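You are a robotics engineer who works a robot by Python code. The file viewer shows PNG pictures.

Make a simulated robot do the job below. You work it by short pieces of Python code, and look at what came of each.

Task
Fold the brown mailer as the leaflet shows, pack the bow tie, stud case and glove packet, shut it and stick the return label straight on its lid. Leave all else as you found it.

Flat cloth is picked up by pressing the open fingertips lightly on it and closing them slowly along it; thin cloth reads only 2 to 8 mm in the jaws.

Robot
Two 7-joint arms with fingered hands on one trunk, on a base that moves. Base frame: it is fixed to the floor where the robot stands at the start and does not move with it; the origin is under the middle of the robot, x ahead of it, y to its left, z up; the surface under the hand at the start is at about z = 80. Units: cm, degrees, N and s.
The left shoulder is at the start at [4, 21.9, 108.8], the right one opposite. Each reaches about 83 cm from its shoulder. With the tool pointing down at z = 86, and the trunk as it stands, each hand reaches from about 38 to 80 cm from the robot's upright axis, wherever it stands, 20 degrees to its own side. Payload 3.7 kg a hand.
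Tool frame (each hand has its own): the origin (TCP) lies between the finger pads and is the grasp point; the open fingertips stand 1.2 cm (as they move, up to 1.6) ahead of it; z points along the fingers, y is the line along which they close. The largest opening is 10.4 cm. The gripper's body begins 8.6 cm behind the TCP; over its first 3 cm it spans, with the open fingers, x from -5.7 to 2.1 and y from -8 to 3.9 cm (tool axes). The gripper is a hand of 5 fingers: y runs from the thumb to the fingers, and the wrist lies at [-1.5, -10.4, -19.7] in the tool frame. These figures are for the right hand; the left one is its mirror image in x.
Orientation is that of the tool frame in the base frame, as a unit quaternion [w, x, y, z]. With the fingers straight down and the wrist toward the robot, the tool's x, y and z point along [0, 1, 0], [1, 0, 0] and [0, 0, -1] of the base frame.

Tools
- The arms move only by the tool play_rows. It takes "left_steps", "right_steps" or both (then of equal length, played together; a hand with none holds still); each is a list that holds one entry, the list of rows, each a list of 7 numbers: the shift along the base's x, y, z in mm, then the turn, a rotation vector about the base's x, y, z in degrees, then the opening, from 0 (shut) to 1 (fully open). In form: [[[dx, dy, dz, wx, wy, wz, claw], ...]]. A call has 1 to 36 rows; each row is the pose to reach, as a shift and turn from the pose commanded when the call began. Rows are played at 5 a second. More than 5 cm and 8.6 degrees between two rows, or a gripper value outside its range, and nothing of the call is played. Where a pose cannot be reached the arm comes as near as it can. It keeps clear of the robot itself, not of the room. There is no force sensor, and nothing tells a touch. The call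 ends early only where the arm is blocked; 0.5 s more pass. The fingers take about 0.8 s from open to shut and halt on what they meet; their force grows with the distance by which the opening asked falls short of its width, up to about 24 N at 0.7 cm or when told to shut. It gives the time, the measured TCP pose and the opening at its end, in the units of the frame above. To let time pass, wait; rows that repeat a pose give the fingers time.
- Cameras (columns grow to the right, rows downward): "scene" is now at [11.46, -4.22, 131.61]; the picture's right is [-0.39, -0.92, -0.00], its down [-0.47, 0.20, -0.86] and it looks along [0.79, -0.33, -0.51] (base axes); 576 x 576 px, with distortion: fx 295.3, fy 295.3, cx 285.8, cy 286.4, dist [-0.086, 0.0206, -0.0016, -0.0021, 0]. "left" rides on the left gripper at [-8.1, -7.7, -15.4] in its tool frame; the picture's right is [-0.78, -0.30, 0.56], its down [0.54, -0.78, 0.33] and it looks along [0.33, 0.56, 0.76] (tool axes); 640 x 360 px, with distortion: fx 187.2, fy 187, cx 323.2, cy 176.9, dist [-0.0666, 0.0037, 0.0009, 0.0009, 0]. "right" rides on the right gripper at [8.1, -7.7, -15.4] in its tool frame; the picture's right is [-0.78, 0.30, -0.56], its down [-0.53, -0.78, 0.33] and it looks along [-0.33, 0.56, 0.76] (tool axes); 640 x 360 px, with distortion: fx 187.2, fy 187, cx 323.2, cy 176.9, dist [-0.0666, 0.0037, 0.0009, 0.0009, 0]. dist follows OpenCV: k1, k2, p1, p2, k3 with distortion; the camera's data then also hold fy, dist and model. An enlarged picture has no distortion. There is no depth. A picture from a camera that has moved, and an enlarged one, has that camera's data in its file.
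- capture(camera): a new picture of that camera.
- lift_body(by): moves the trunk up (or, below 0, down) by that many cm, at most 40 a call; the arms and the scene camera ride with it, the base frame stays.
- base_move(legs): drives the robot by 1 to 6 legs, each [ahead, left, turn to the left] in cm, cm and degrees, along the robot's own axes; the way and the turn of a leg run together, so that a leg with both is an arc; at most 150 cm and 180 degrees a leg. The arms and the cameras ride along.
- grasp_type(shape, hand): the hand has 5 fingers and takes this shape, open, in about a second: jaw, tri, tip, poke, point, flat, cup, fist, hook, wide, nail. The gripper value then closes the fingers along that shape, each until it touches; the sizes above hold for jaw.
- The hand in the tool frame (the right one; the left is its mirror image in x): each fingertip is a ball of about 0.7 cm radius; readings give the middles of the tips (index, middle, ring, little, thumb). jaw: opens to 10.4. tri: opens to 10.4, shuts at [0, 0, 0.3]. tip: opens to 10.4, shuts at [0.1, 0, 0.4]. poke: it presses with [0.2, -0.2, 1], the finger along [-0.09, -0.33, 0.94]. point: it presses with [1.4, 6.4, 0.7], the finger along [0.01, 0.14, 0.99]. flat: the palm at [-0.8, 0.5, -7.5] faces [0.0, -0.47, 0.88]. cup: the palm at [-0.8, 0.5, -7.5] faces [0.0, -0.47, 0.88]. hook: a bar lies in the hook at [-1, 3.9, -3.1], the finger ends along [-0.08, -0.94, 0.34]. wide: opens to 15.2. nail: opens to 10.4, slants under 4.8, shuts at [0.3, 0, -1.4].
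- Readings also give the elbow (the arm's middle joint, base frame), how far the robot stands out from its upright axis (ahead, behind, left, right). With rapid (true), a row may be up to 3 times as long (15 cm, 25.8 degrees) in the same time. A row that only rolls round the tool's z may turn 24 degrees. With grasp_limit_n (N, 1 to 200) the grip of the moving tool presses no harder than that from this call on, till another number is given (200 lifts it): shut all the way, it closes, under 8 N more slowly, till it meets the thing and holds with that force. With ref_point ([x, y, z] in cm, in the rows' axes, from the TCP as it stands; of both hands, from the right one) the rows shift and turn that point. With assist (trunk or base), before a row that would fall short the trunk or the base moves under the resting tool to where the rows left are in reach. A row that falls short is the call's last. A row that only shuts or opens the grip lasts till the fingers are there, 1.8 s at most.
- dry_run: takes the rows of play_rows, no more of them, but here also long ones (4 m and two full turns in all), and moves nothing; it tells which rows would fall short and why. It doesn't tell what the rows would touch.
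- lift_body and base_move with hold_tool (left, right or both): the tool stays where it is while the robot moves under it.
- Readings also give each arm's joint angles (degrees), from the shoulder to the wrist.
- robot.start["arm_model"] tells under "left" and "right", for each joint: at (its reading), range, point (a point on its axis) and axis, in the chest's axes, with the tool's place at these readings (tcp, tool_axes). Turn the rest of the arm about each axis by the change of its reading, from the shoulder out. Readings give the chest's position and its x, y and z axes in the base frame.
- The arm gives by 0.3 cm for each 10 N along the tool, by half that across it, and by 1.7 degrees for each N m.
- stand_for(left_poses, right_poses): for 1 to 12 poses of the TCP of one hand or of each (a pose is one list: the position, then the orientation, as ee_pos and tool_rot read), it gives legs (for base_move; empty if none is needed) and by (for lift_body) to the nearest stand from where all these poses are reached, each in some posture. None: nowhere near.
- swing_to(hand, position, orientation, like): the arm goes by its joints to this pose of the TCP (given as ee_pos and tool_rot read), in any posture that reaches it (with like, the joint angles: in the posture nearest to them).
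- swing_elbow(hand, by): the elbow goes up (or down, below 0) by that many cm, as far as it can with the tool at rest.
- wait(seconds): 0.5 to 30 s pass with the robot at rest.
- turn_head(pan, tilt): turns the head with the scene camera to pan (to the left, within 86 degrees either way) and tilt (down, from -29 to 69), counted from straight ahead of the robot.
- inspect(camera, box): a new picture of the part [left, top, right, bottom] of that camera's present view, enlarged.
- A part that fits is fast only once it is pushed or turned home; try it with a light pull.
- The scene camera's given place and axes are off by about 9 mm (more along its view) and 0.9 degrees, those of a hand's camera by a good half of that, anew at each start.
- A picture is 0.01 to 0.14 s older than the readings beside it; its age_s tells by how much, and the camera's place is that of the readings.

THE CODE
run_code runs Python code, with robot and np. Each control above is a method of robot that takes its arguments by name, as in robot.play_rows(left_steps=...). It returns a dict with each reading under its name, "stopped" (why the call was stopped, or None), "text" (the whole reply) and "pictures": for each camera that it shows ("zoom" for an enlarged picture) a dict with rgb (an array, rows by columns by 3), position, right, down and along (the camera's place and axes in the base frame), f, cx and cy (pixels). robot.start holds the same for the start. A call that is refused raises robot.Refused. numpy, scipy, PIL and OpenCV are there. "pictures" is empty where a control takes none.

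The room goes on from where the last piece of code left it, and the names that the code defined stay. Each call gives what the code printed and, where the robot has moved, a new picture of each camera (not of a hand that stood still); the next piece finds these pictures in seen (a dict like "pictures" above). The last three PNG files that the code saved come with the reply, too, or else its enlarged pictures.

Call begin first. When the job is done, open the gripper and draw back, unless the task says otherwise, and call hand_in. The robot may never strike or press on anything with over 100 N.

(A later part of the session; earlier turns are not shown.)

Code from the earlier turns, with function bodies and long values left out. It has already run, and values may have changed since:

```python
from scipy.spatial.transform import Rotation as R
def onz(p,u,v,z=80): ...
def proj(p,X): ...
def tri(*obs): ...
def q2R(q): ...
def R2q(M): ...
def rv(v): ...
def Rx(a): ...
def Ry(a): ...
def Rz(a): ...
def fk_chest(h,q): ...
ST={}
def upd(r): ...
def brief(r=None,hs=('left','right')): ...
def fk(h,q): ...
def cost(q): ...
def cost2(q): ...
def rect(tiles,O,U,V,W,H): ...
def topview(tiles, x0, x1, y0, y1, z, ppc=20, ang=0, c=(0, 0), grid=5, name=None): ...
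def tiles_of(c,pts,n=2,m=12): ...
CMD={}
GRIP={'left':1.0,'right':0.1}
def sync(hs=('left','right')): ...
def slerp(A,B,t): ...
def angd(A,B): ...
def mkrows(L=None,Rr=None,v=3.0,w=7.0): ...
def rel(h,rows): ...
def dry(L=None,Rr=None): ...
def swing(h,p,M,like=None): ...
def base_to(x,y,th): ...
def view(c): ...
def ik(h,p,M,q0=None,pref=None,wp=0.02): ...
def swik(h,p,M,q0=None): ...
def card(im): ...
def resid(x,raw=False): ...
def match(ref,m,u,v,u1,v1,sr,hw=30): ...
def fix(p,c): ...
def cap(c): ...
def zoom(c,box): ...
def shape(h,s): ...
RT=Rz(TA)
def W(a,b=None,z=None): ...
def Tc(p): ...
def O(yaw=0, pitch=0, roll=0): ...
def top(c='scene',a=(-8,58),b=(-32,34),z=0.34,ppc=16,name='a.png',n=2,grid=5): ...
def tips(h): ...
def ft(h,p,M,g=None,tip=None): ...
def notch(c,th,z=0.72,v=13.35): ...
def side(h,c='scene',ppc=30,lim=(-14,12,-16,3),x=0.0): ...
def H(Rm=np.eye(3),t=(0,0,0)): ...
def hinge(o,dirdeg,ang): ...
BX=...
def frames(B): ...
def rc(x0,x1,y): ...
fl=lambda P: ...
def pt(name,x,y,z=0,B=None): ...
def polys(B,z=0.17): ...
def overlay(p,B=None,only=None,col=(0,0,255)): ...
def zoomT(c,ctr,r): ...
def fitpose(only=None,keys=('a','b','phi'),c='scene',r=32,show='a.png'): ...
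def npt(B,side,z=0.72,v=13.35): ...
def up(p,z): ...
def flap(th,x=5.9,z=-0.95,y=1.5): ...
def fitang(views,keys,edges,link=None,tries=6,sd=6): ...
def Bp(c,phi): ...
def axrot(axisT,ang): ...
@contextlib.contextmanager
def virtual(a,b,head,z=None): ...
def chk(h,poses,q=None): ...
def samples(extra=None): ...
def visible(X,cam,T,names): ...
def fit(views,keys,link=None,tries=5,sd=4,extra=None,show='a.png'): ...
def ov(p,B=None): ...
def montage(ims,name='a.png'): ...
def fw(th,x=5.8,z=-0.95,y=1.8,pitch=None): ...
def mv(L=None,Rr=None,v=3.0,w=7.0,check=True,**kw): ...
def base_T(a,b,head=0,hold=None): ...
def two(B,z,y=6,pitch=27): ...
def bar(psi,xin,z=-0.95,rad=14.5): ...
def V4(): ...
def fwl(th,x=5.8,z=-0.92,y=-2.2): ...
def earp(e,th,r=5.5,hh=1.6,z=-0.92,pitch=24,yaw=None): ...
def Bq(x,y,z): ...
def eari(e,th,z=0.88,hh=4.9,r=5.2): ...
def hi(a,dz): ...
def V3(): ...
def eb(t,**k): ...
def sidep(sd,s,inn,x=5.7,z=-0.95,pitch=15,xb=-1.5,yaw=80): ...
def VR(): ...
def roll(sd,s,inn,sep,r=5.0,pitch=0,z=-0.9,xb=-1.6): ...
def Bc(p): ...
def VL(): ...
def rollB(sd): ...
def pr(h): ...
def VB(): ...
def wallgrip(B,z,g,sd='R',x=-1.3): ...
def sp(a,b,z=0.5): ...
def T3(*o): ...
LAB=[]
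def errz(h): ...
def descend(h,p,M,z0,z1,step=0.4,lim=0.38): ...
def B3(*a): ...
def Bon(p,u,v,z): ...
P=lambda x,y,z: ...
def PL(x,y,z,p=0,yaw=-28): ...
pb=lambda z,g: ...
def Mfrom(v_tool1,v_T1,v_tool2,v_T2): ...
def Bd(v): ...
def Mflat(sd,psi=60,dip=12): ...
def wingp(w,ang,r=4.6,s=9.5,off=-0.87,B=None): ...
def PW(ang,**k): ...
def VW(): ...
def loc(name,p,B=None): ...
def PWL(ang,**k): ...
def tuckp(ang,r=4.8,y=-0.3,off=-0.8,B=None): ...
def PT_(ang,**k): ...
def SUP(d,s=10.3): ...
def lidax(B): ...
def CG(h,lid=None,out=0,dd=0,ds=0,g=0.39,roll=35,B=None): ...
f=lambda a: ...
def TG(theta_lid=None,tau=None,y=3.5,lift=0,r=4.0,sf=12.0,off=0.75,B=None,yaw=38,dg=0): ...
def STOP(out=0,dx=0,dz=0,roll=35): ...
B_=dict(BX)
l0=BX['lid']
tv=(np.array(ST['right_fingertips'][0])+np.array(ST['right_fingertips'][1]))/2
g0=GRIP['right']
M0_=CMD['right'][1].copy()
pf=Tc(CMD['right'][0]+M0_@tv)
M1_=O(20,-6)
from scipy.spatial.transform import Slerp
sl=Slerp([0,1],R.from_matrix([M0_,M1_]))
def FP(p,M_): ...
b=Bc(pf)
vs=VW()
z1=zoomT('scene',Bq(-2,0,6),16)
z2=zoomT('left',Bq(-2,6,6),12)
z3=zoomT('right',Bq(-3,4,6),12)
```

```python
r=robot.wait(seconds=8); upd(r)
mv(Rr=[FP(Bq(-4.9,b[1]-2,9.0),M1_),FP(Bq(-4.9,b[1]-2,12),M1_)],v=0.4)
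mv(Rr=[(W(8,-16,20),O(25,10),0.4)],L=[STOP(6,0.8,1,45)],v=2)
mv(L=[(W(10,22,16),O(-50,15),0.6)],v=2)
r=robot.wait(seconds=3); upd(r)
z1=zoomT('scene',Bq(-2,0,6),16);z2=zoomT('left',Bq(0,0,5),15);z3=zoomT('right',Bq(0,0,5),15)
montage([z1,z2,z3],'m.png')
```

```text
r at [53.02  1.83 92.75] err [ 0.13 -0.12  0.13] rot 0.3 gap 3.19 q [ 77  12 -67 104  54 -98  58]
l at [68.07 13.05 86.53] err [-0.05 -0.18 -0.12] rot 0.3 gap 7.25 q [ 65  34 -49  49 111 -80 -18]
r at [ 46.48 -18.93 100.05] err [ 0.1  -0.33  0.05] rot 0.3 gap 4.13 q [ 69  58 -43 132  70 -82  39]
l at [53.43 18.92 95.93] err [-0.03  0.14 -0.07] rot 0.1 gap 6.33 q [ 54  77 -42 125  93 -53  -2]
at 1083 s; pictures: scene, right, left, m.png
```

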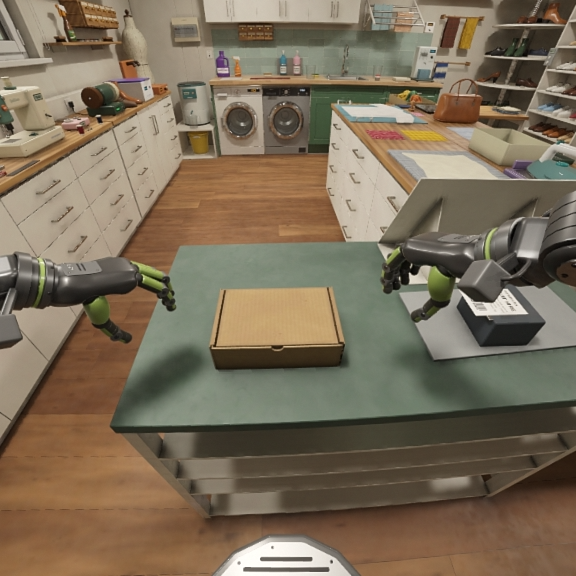

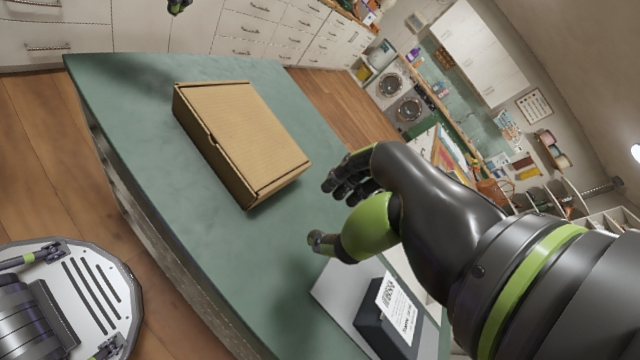

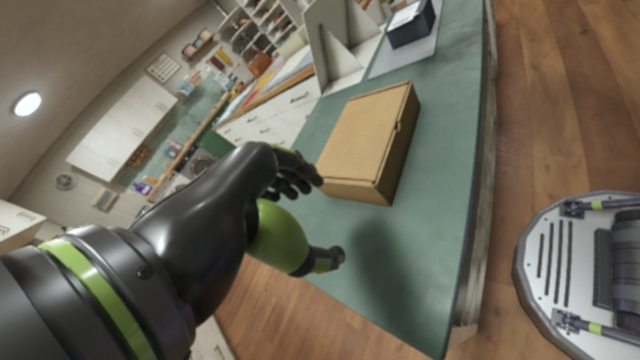

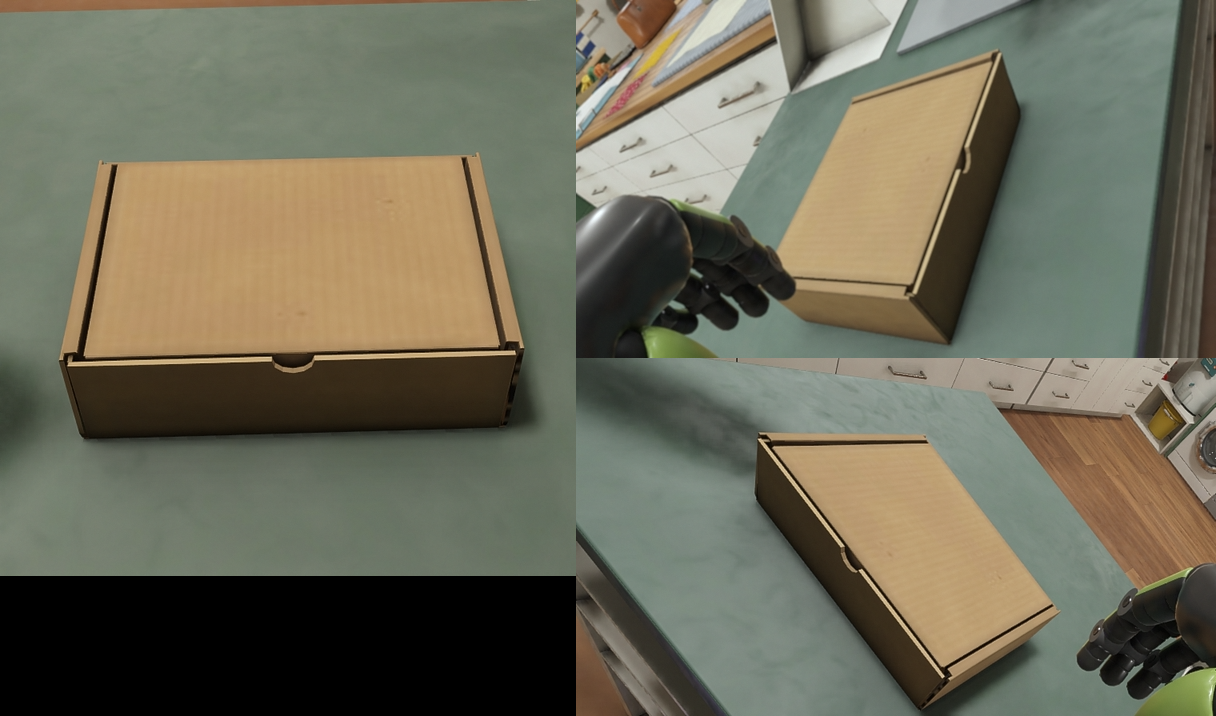

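```python
import os
print(sorted(os.listdir('.')))
print(LAB if not hasattr(LAB,'keys') else list(LAB.keys()))
for k,v in list(globals().items()):
    if isinstance(v,dict) and 'rgb' in v:
        print(k,v['rgb'].shape,Tc(np.array(v['position'])).round(0),np.round(RT.T@np.array(v['along']),1),round(v['f']))
    elif isinstance(v,(list,tuple)) and len(v) and isinstance(v[0],dict) and 'rgb' in v[0]:
        print(k,len(v),Tc(np.array(v[0]['position'])).round(0),np.round(RT.T@np.array(v[0]['along']),1))
    elif isinstance(v,np.ndarray) and v.ndim==3 and v.shape[0]>100: print('arr',k,v.shape)
```

```text
['.link', '.mark', '.new', '.shown', 'a.png', 'b.png', 'c.png', 'h-25.png', 'h-70.png', 'h25.png', 'leaf.png', 'm.png', 'now.json', 'pics', 'printed.txt']
[array([ 22.54, -37.07,   8.5 ]), array([ 20.95, -47.91,   9.74]), array([ 14.45, -48.1 ,   8.62]), array([ 15.02, -36.81,   8.25])]
S (576, 576, 3) [-29.  -6.  52.] [ 0.8 -0.2 -0.5] 295
Lp (360, 640, 3) [ 2. -7. 40.] [ 0.5  0.4 -0.8] 187
Rp (360, 640, 3) [-10. -41.  44.] [ 0.6 -0.3 -0.8] 187
h70 (576, 576, 3) [-36.   6.  50.] [ 0.2  0.8 -0.6] 295
h25 (576, 576, 3) [-30.   2.  52.] [ 0.7  0.5 -0.5] 295
hm70 (576, 576, 3) [-34. -12.  50.] [ 0.4 -0.7 -0.6] 295
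hm25 (576, 576, 3) [-29.  -7.  51.] [ 0.8 -0.2 -0.6] 295
S2 (576, 576, 3) [-24. -38.  63.] [ 0.8 -0.  -0.6] 295
Rp2 (360, 640, 3) [ 12. -48.  57.] [ 0.6  0.2 -0.8] 187
Lp2 (360, 640, 3) [ -2. -14.  52.] [ 0.1  0.6 -0.8] 187
zs (576, 576, 3) [-25. -29.  54.] [ 0.7 -0.2 -0.7] 1392
tiles 24 [ 50. -51.  53.] [-0.5 -0.2 -0.8]
arr im (1130, 1700, 3)
Z_items_R (358, 640, 3) [ 50. -51.  53.] [-0.5 -0.2 -0.8] 462
TS 9 [-25. -38.  63.] [ 0.8 -0.  -0.6]
TLf 9 [ -2. -14.  52.] [ 0.1  0.6 -0.8]
T 4 [-27.  -2.  60.] [ 0.4 -0.1 -0.9]
Sc (576, 576, 3) [-25. -29.  54.] [ 0.7 -0.2 -0.7] 295
i1 (576, 576, 3) [-21.  11.  49.] [ 0.7  0.1 -0.7] 1471
arr i2 (360, 640, 3)
p1 (358, 640, 3) [-0. 29. 13.] [ 0.5 -0.7 -0.5] 342
p2 (358, 640, 3) [-0. 29. 13.] [ 0.5 -0.7 -0.5] 343
p3 (358, 640, 3) [-17.  19.  10.] [ 0.9 -0.3 -0.4] 419
vs 3 [-21.   2.  49.] [ 0.8 -0.  -0.7]
vh 3 [-21.  11.  49.] [ 0.7  0.1 -0.7]
vh2 3 [-33.  19.  55.] [ 0.7  0.  -0.7]
zr (358, 640, 3) [ -4. -61.  38.] [ 0.6 -0.1 -0.8] 510
zl (358, 640, 3) [-10. -14.  38.] [ 0.7 -0.3 -0.7] 822
Tr 1 [ 16. -54.  26.] [ 0.6 -0.3 -0.8]
Ts 1 [-22. -21.  54.] [ 0.6 -0.2 -0.7]
z1 (576, 576, 3) [-21.   2.  49.] [ 0.8 -0.  -0.7] 1002
z2 (358, 640, 3) [-3. 25. 29.] [ 0.7 -0.3 -0.6] 422
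z3 (358, 640, 3) [ -5. -13.  34.] [ 0.8 -0.  -0.7] 379
z4 (358, 640, 3) [ 17. -10.  39.] [ 0.6  0.3 -0.8] 198
at 1083 s; pictures: none, as the robot has not moved
```

```python
from PIL import Image
li=Image.open('leaf.png').convert('RGB'); print(li.size)
li.save('leaf2.png')
print(len(os.listdir('pics')), sorted(os.listdir('pics'))[:5])
```

```text
(1700, 1130)
2604 ['000_left.json', '000_left.png', '000_right.json', '000_right.png', '000_scene.json']
at 1083 s; pictures: leaf2.png
```

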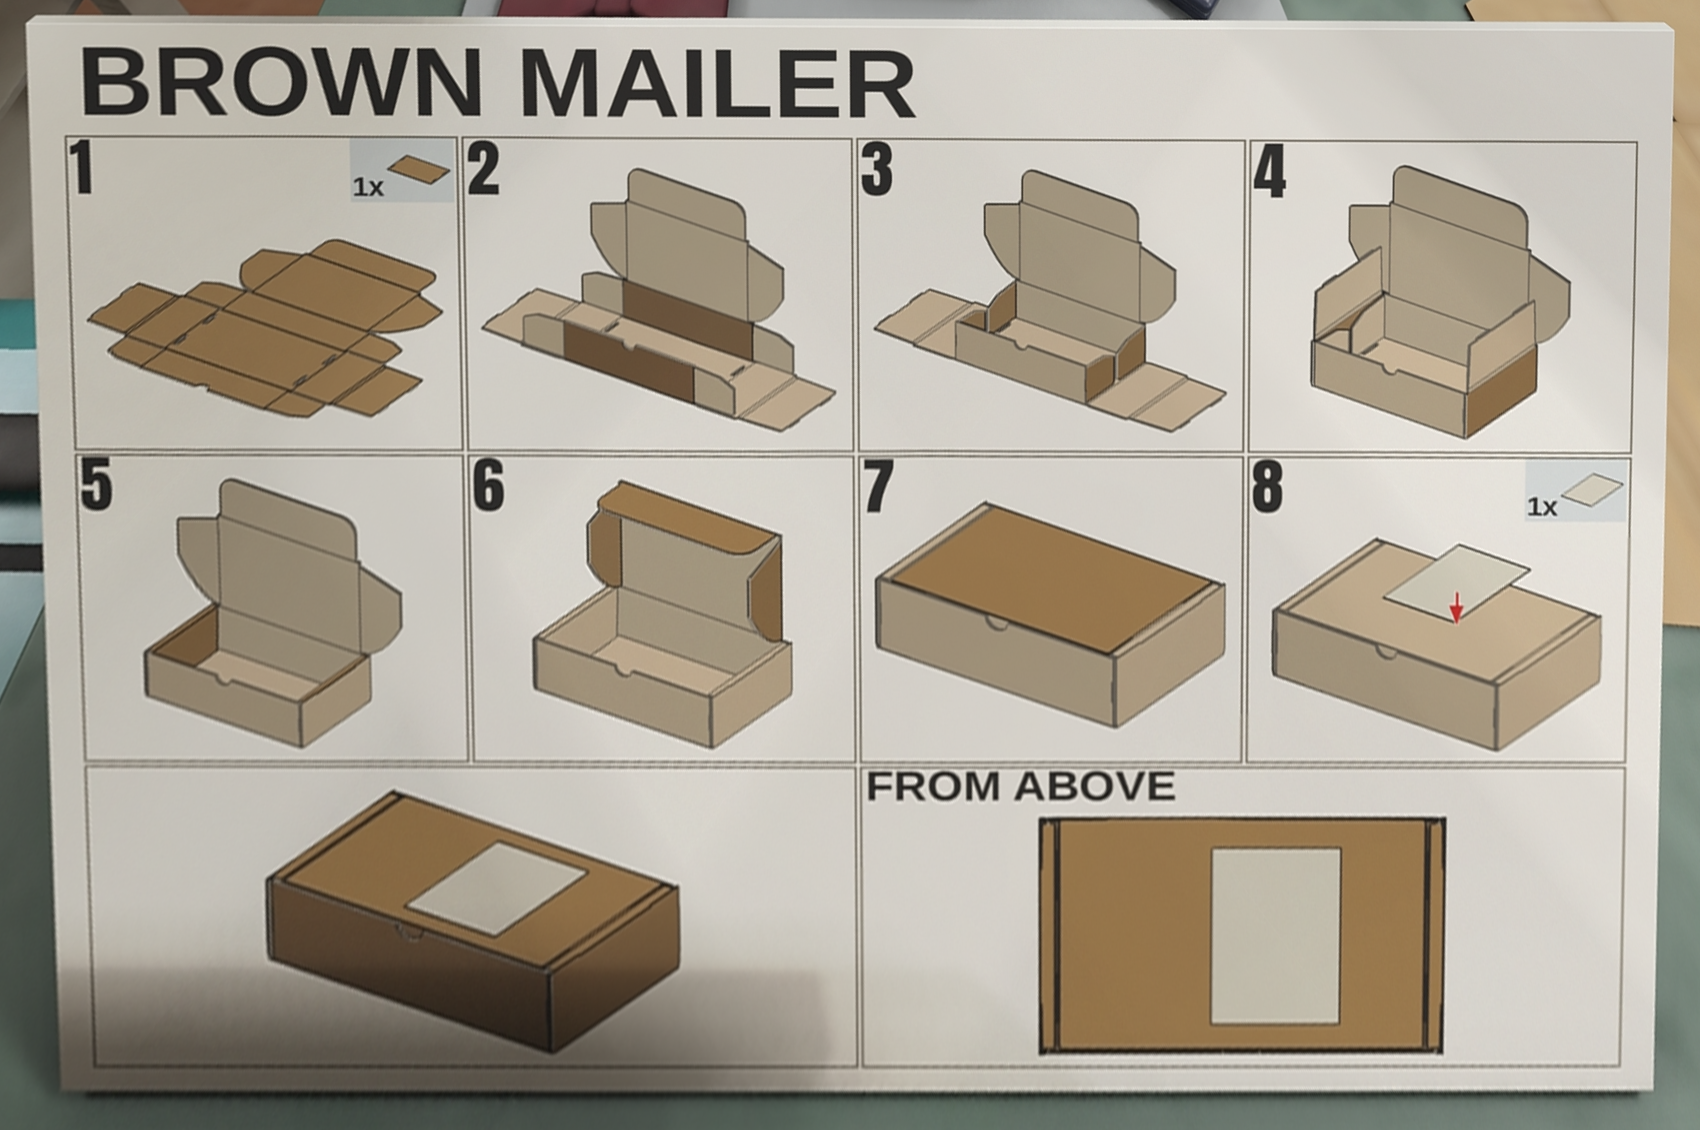

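```python
r=robot.lift_body(by=3,hold_tool='both'); upd(r)
base_T(-36,-14,0)
r=robot.turn_head(pan=-22,tilt=45); upd(r)
print({h:Tc(CMD[h][0]).round(1) for h in CMD}, ST['chest position'])
mv(Rr=[(W(6,-52,20),O(25,25),0.4)],v=3)
def MUP(yaw,pitch=0,roll=0):
    # palm up: tool z horizontal along yaw, tool y down; pitch>0 = nose down
    z=np.array([1.,0,0]);y=np.array([0,0,-1.]);M_=np.stack([np.cross(y,z),y,z],1)
    return RT@Rz(yaw)@Ry(pitch)@Rx(roll)@M_
print(np.round(RT.T@MUP(-90,10),2))
q=chk('left',[(W(18.8,-25,14),MUP(-90)),(W(18.8,-37.5,8.4),MUP(-90)),(W(16,-20,16),MUP(-55,10)),(W(13.8,0,12),MUP(0,15))],np.array([40,20,-30,80,-100,40,0.]))
print(ST['left_joint angles'])
z1=zoomT('scene',(18.7,-42,8),9);z3=zoomT('right',(18.7,-42,7),9);z2=zoomT('left',(18.7,-42,7),9)
montage([z1,z2,z3],'m.png')
```

```text
base None [-35.9  -14.33] -0.1
{'left': array([ 6.4,  7.7, 16.1]), 'right': array([  6.6, -30.6,  20.1])} [3.19, -10.53, 111.71]
r at [ 39.55 -53.87  99.93] err [-0.03  0.14 -0.07] rot 0.3 gap 4.15 q [ 55 108 -60 121 119 -22 -25]
[[-1.   -0.    0.  ]
 [-0.    0.17 -0.98]
 [ 0.   -0.98 -0.17]]
l [ 75  19 -79  72 -66  52 -52] 0.0 0.0 elbow [-2. 17. 24.] wrist [17. -5. 24.]
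l [ 73  -4 -85  49 -64  46 -58] 0.0 0.0 elbow [-2.  4. 23.] wrist [ 17. -18.  19.]
l [  74   28  -75  107 -118   62   24] 0.0 0.0 elbow [-4. 21. 24.] wrist [ 5. -6. 30.]
l [  64   39  -71  126 -143   95   76] 0.0 0.0 elbow [-9. 27. 21.] wrist [-3. -2. 27.]
[49.1, 77.6, -43.7, 125.7, 89.8, -47.7, -3.6]
at 1090 s; pictures: scene, right, left, m.png
```

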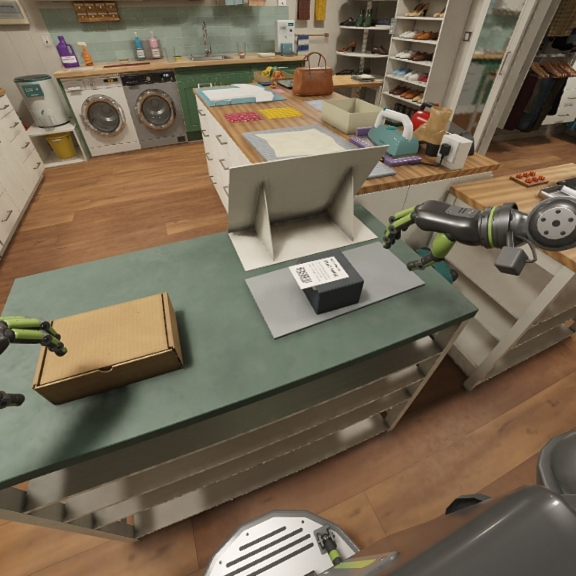

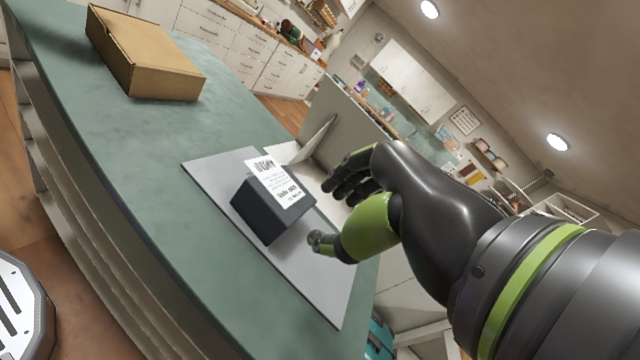

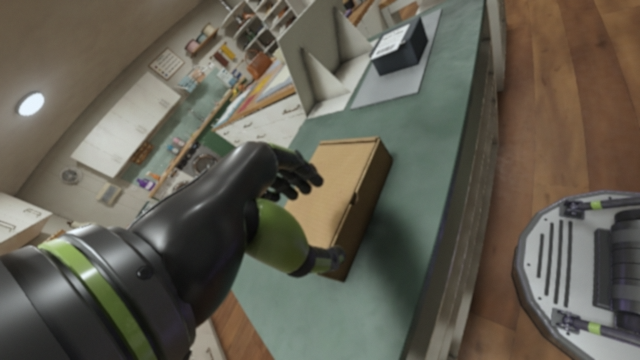

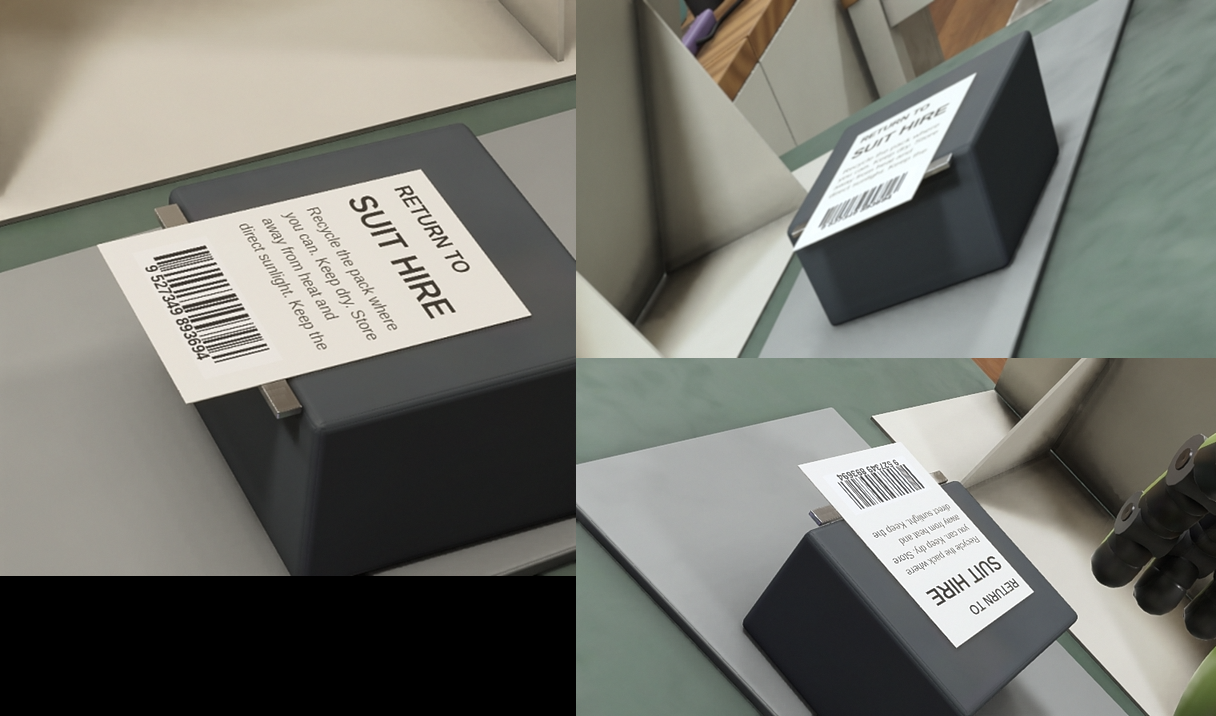

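```python
cA=[((97,243),(898-576,442-358),None),((189,404),(798-576,464-358),(905-576,204)),((531,316),(957-576,647-358),(976-576,73)),((420,169),(1033-576,593-358),None)]
LC=[]
for s_,r_,l_ in cA:
    a=[(z1,*s_),(z3,*r_)]+([(z2,*l_)] if l_ else [])
    t=T3(*a);LC.append(t[0]);print(t)
LC=np.array(LC)
print('bar near end',T3((z1,274,413),(z3,809-576,512-358)),T3((z1,300,405),(z3,820-576,523-358)))
print('bar far',T3((z1,154,207),(z3,938-576,471-358)))
print([np.linalg.norm(LC[i]-LC[(i+1)%4]).round(2) for i in range(4)], LC.mean(0))
```

```text
(array([ 22.48, -37.01,   8.38]), [0.1, 0.1])
(array([ 15.1 , -36.75,   8.32]), [0.18, 0.09, 0.18])
(array([ 14.52, -48.17,   8.44]), [0.06, 0.04, 0.06])
(array([ 22.27, -48.51,   8.23]), [0.05, 0.05])
bar near end (array([ 13.78, -39.1 ,   8.09]), [0.07, 0.07]) (array([ 13.67, -39.88,   8.25]), [0.07, 0.07])
bar far (array([ 23.67, -39.49,   8.22]), [0.08, 0.08])
[np.float64(7.39), np.float64(11.44), np.float64(7.76), np.float64(11.5)] [ 18.59 -42.61   8.34]
at 1090 s; pictures: none, as the robot has not moved
```

```python
shape('left','tri')
mv(L=[(W(6,6,25),O(-55,20),0.25)],v=3)
p0=W(14,-12,25);M0=MUP(-70,10)
q0=chk('left',[(p0,M0)],np.array([75,19,-79,72,-66,52,-52.]))
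p1=W(8,4,26)
q1=chk('left',[(p1,M0)],q0)
swing('left',p1,M0,like=list(q1))
print(ST['left_joint angles'],ST['left_fingertips'])
```

```text
left tri 9.76 [[-0.82, 5.59, 0.38], [0.92, 5.91, 0.4], [2.53, -0.64, -5.49], [3.71, -0.87, -5.82], [-0.03, -5.91, 0.2]]
l at [ 47.64   3.56 104.94] err [ 0.29  0.1  -0.06] rot 0.3 gap 2.47 q [ 58  73 -36 122 104 -58 -10]
l [ 84  43 -69 107 -85  65  -6] 0.0 0.0 elbow [-7. 28. 30.] wrist [ 7.  4. 39.]
l [ 63  68 -41 116 -71  76 -24] 0.0 0.0 elbow [-20.  37.  27.] wrist [ 1. 20. 40.]
l [ 49.05   1.29 106.12] y [-0.04  0.17 -0.98] z [ 0.21 -0.96 -0.17] gap 2.45 q [63.8, 68.5, -41.7, 116.2, -70.0, 76.0, -24.0]
[63.8, 68.5, -41.7, 116.2, -70.0, 76.0, -24.0] [[-0.82, 2.02, 0.34], [0.91, 1.94, 0.42], [2.53, -0.68, -5.55], [3.63, -0.81, -6.08], [0.07, -2.13, 0.35]]
at 1098 s; pictures: scene, left
```

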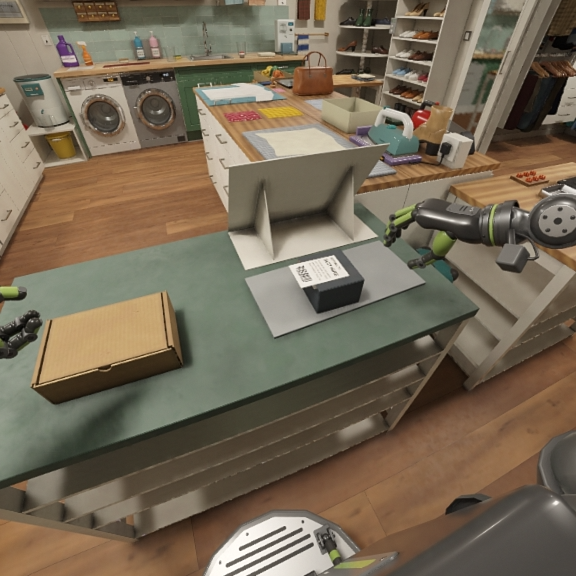

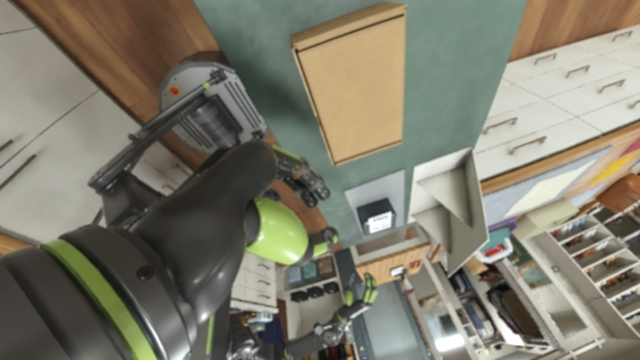

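```python
ML0=MUP(-91.85)
ax=Rz(-91.85)@np.array([1.,0,0])
e0=np.array([18.77,-36.88,8.33])
def LP(d,g,dz=0): return (W(e0+ax*(d-0.35)+[0,0,dz]),ML0,g)
mv(L=[(W(16,-16,22),MUP(-85,5),0.22),(W(18.9,-29,14),ML0,0.22),LP(-3.5,0.22)],v=2.2)
print(tips('left').round(2))
z1=zoomT('scene',(18.7,-37,8),9);z3=zoomT('right',(18.7,-37,7),9);z2=zoomT('left',(18.7,-40,8),9)
montage([z1,z2,z3],'m.png')
```

```text
l at [ 55.08 -36.94  88.34] err [0.18 0.   0.01] rot 0.5 gap 2.2 q [ 62   1 -61  56 -87  60 -55]
[[ 19.84 -33.45   6.52]
 [ 18.1  -33.36   6.55]
 [ 16.73 -27.38   9.06]
 [ 15.65 -26.81   9.2 ]
 [ 19.17 -33.33  10.22]]
at 1104 s; pictures: scene, left, m.png
```

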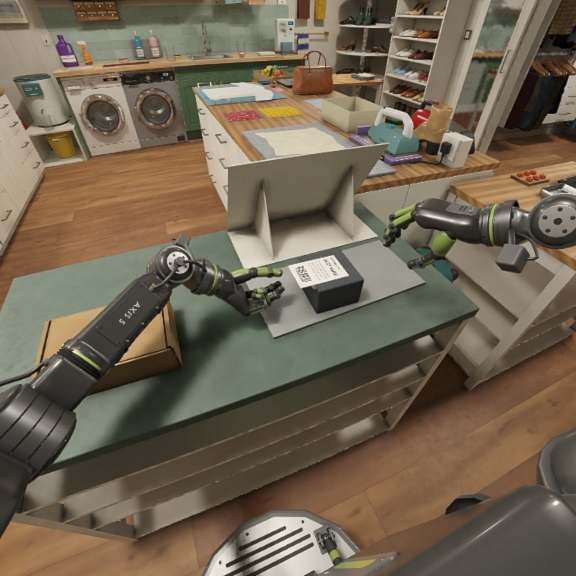

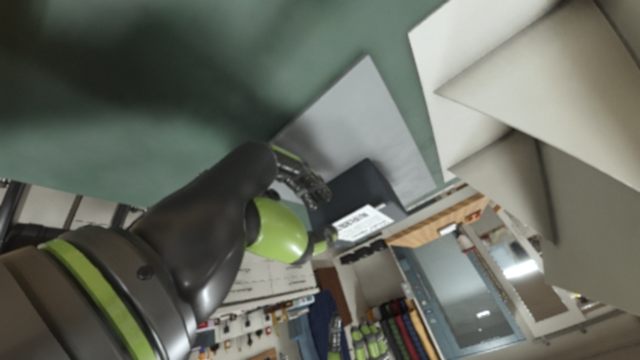

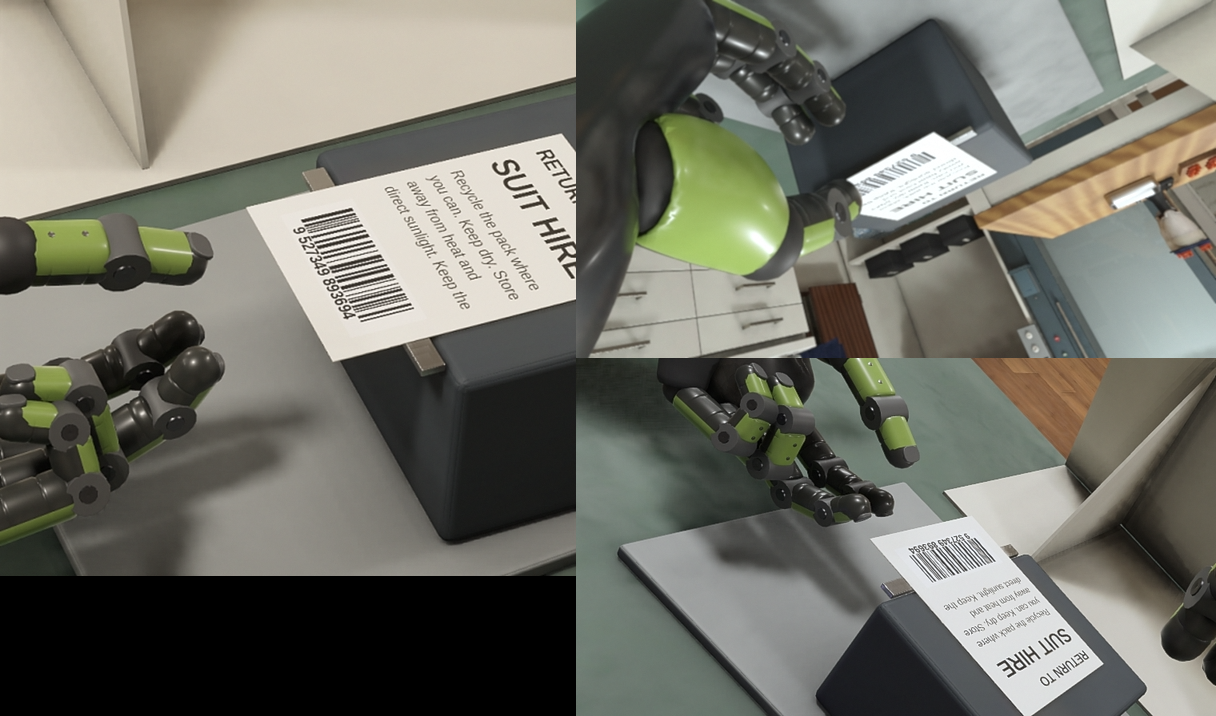

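```python
mv(L=[LP(1.05,0.22),None],v=0.8)
print(tips('left').round(2))
za=zoomT('scene',(18.7,-39,8),8)
mv(L=[LP(1.05,0.14),LP(1.05,0.07),LP(1.05,0.0),None,None,None],grasp_limit_n=7)
print(ST['left_finger_gap'],ST['left_fingertips'],tips('left').round(2))
z1=zoomT('scene',(18.7,-41,8),9);z3=zoomT('right',(18.7,-41,7),9);z2=zoomT('left',(18.7,-40,8),9)
montage([za,z1,z2,z3],'m.png')
```

```text
l at [ 54.09 -41.5   88.37] err [-0.05 -0.07  0.04] rot 0.3 gap 2.19 q [ 65  -6 -66  48 -83  56 -57]
[[ 19.47 -38.11   6.56]
 [ 17.74 -38.02   6.58]
 [ 16.35 -32.03   9.07]
 [ 15.27 -31.47   9.21]
 [ 18.79 -37.97  10.25]]
l at [ 54.09 -41.46  88.36] err [-0.05 -0.03  0.03] rot 0.2 gap 0.0 q [ 65  -6 -66  48 -83  56 -57]
0.0 [[-0.86, 0.48, 0.42], [0.82, 0.62, 0.46], [2.49, -0.64, -6.2], [3.56, -0.81, -6.79], [-0.1, -0.57, 0.17]] [[ 19.54 -38.06   7.88]
 [ 17.86 -38.05   7.74]
 [ 16.41 -31.34   9.02]
 [ 15.37 -30.72   9.2 ]
 [ 18.8  -37.79   8.93]]
at 1108 s; pictures: scene, left, m.png
```

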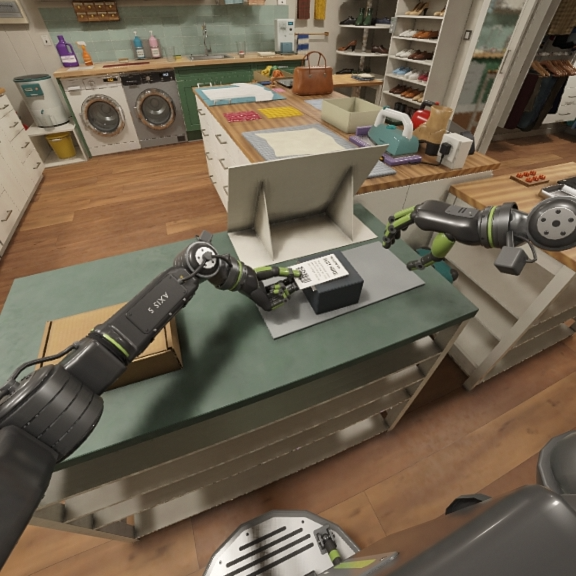

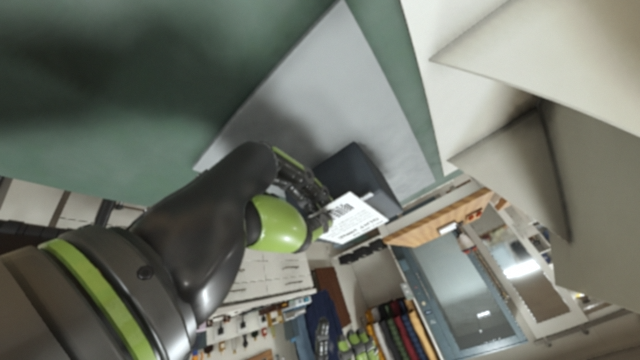

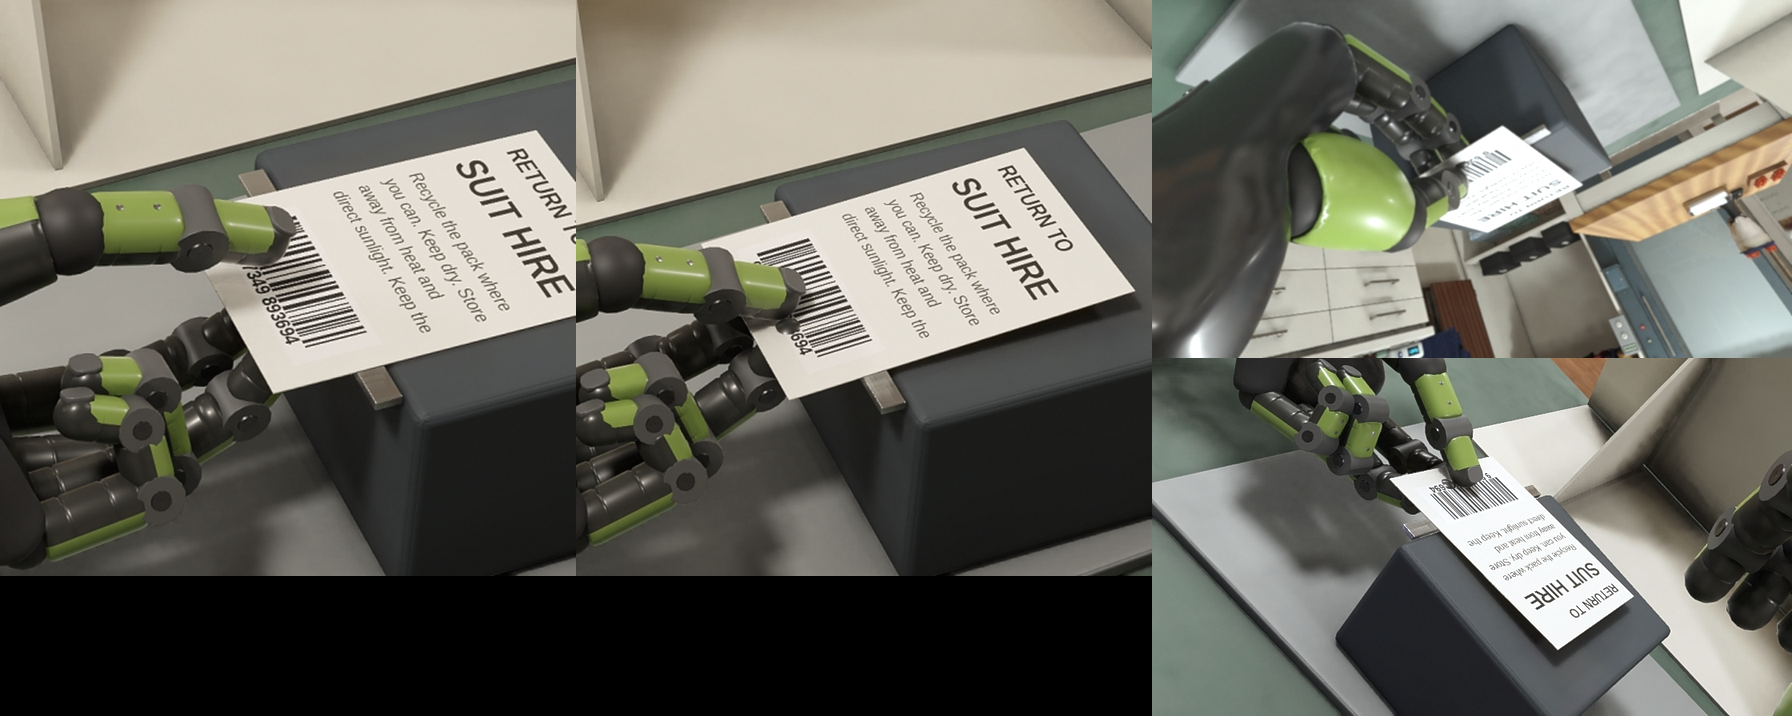

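```python
mv(L=[LP(0.5,0.0,1.5),LP(-2,0.0,4),LP(-9,0.0,7)],v=0.7)
print(ST['left_finger_gap'],ST['left_fingertips'])
c_=Tc(CMD['left'][0])+ax*5
z1=zoomT('scene',c_,9);z3=zoomT('right',c_,9);z2=zoomT('left',c_,9)
montage([z1,z2,z3],'m.png')
```

```text
l at [ 55.89 -31.41  95.35] err [0.08 0.11 0.02] rot 0.3 gap 0.0 q [ 73  14 -72  68 -72  58 -50]
0.0 [[-0.86, 0.48, 0.42], [0.96, 0.48, 0.41], [2.59, -0.37, -6.62], [3.7, -0.48, -7.09], [-0.1, -0.57, 0.17]]
at 1112 s; pictures: scene, left, m.png
```

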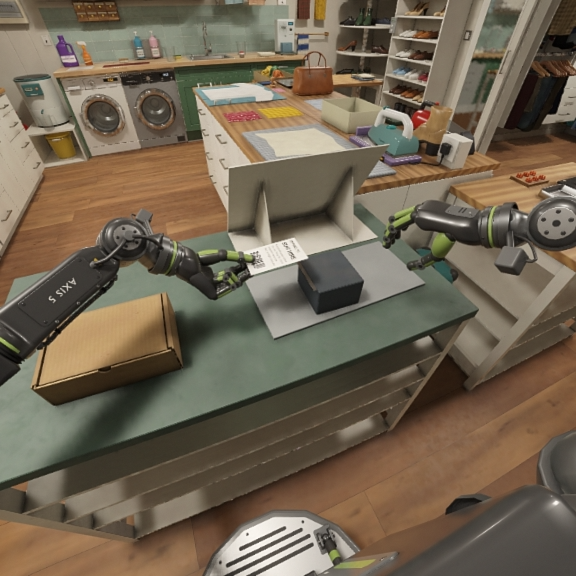

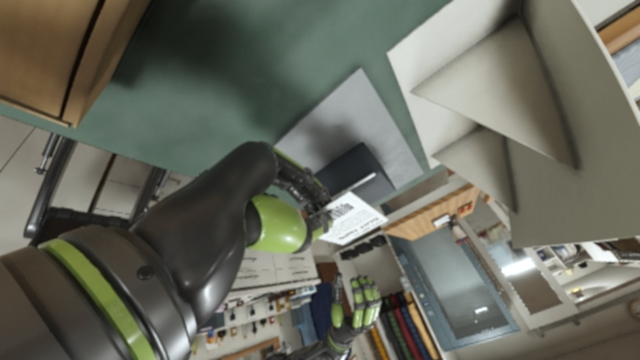

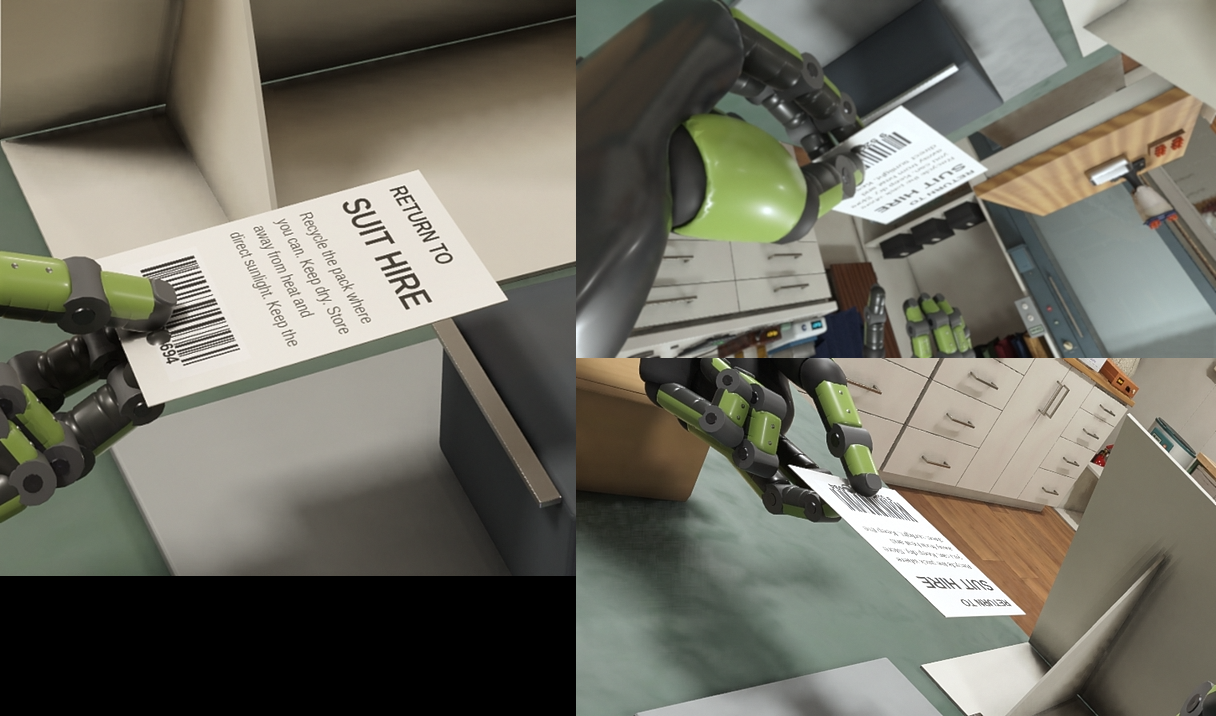

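```python
from scipy.optimize import least_squares
LQ=np.array([[-5.72,3.8,0],[-5.72,-3.8,0],[5.72,-3.8,0],[5.72,3.8,0]])  # x toward text top, y to its left
def labfit(obs,x0):
    def res(x):
        Rm=R.from_euler('ZYX',x[3:],degrees=True).as_matrix();o=[]
        for p,i,u,v in obs:
            o+=list(np.array(proj(p,W(x[:3]+Rm@LQ[i]))).ravel()[:2]-[u,v])
        return o
    s=least_squares(res,x0);print('lab',s.x.round(2),'res',np.round(s.fun,1));return s.x
obs=[(z2,0,904-576,105),(z1,1,147,405),(z3,1,789-576,465-358),(z1,2,509,300),(z3,2,947-576,617-358),(z2,2,877-576,224),(z1,3,418,170),(z3,3,1026-576,615-358),(z2,3,988-576,176)]
x=labfit(obs,np.array([18.8,-33,16,-91,-5,0]))
def toolpose(h):
    q=ST[h+'_tool_rot'];return np.array(ST[h+'_ee_pos']),R.from_quat([q[1],q[2],q[3],q[0]]).as_matrix()
def inhand(x):
    p,M_=toolpose('left');Rl=RT@R.from_euler('ZYX',x[3:],degrees=True).as_matrix()
    return M_.T@(W(x[:3])-p),M_.T@Rl
LH=inhand(x);print(LH[0].round(2),LH[1].round(3))
```

```text
lab [ 18.86 -32.52  15.77 -92.7   -4.87  -1.52] res [ 0.3  1.6 -0.5  1.8 -0.9 -0.8 -0.7  1.  -3.1 -2.4  9.2  0.2  4.  -0.6  0.  -1.8  0.1 -4.4]
[ 0.12 -0.44  5.11] [[ 0.02 -1.   -0.02]
 [-0.09  0.02 -1.  ]
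 [ 1.    0.02 -0.09]]
at 1112 s; pictures: none, as the robot has not moved
```

```python
def LPOSE(cx,cy,tilt,h,dyaw=0,LH_=None):
    # far edge of label at box (cx+5.72, cy, h); nose-down tilt
    t_,R_=LH_ or LH
    Rl=Rz(BX['phi']+dyaw)@Ry(tilt)
    far=Bq(cx+5.72,cy,h); c=far-Rl@np.array([5.72,0,0])
    M_=RT@Rl@R_.T
    return (W(c)-M_@t_,M_,0.0)
a1=LPOSE(0.1,-2,17,10.7)
print(Tc(a1[0]))
mv(L=[(W(18,-19,19),MUP(-80,5),0.0),(W(14,-6,19),MUP(-40,14),0.0),hi(a1,3),a1],v=1.6,w=5)
print(ST['left_fingertips'])
shape('right','poke')
mv(Rr=[ft('right',(12,-36,21),O(45,15),g=GRIP['right']),ft('right',(19,-17,17),O(60,15),g=GRIP['right'])],v=3)
r=robot.turn_head(pan=14,tilt=45); upd(r)
z1=zoomT('scene',Bq(0,0,8),15);z3=zoomT('right',Bq(0,0,8),14);z2=zoomT('left',Bq(0,0,8),14)
montage([z1,z2,z3],'m.png')
```

```text
[14.1   0.13 13.89]
l at [54.53 -3.4  94.  ] err [-0.06  0.03  0.11] rot 0.1 gap 0.0 q [  86   40  -87  122 -123   89   81]
[[-0.81, 0.58, 0.39], [0.96, 0.48, 0.41], [2.59, -0.37, -6.62], [3.65, -0.63, -7.04], [0.0, -0.57, 0.28]]
right poke 0.0 [[0.27, 0.61, 0.52], [-0.86, -0.32, -4.6], [-2.49, -0.67, -5.28], [-3.91, -0.97, -5.54], [1.15, 0.03, -3.79]]
r at [ 57.23 -21.08  97.23] err [-0.    0.23 -0.02] rot 0.5 gap 0.0 q [ 70  32 -56  93  79 -61  -8]
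at 1124 s; pictures: scene, right, left, m.png
```

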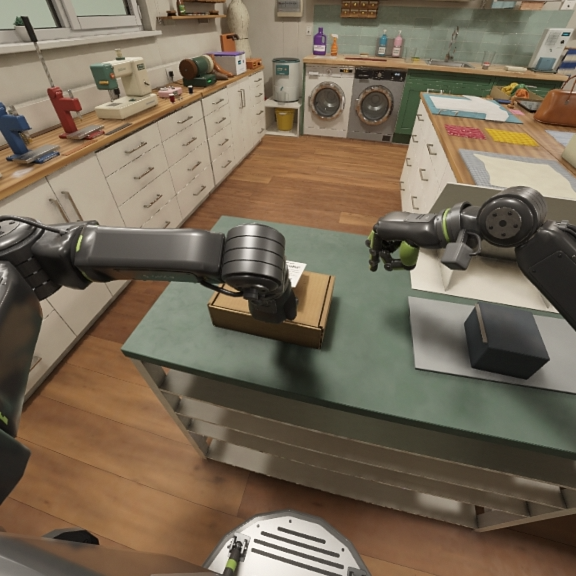

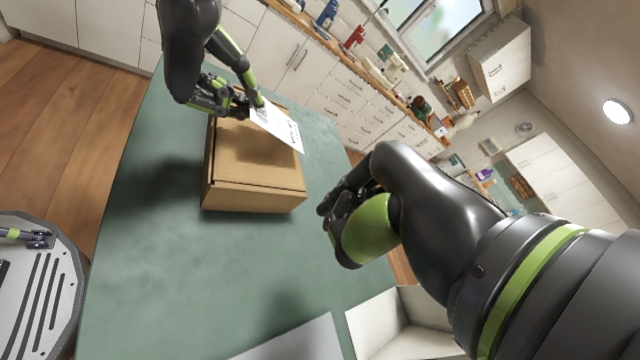

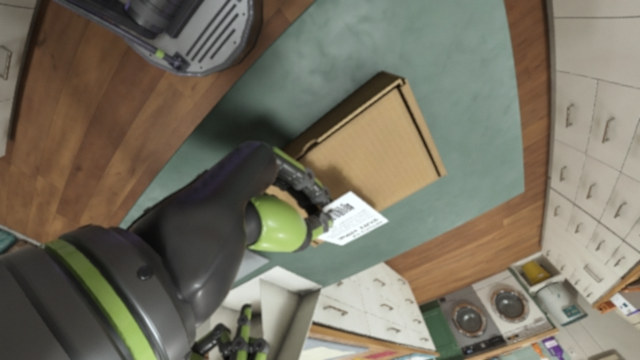

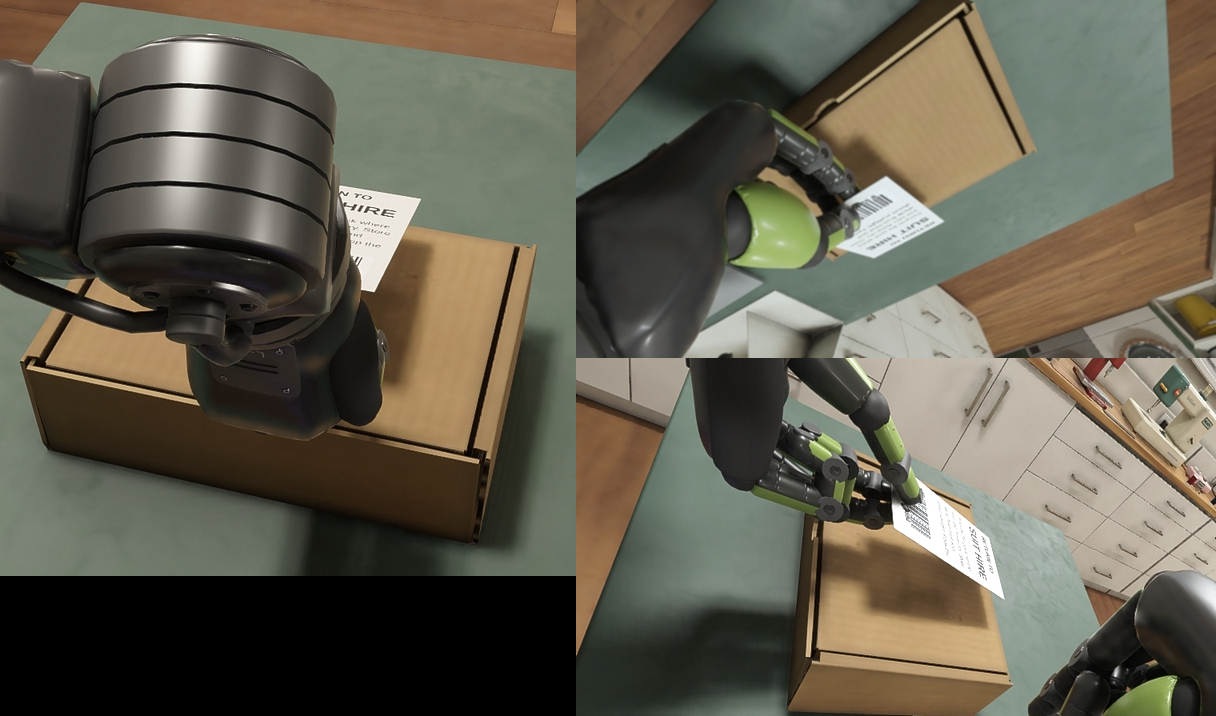

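```python
c_=Bq(0,-2,12)
y1=zoomT('scene',Bq(2,-5,10),9);y3=zoomT('right',c_,7);y2=zoomT('left',c_,6.5)
montage([y1,y2,y3],'m.png')
w1=zoomT('scene',Bq(0,-10.8,7.6),8);w3=zoomT('right',Bq(0,-10.8,7.6),9);w2=zoomT('left',Bq(0,10.8,7.6),9)
montage([w1,w2,w3],'a.png')
```

```text
at 1124 s; pictures: m.png, a.png
```

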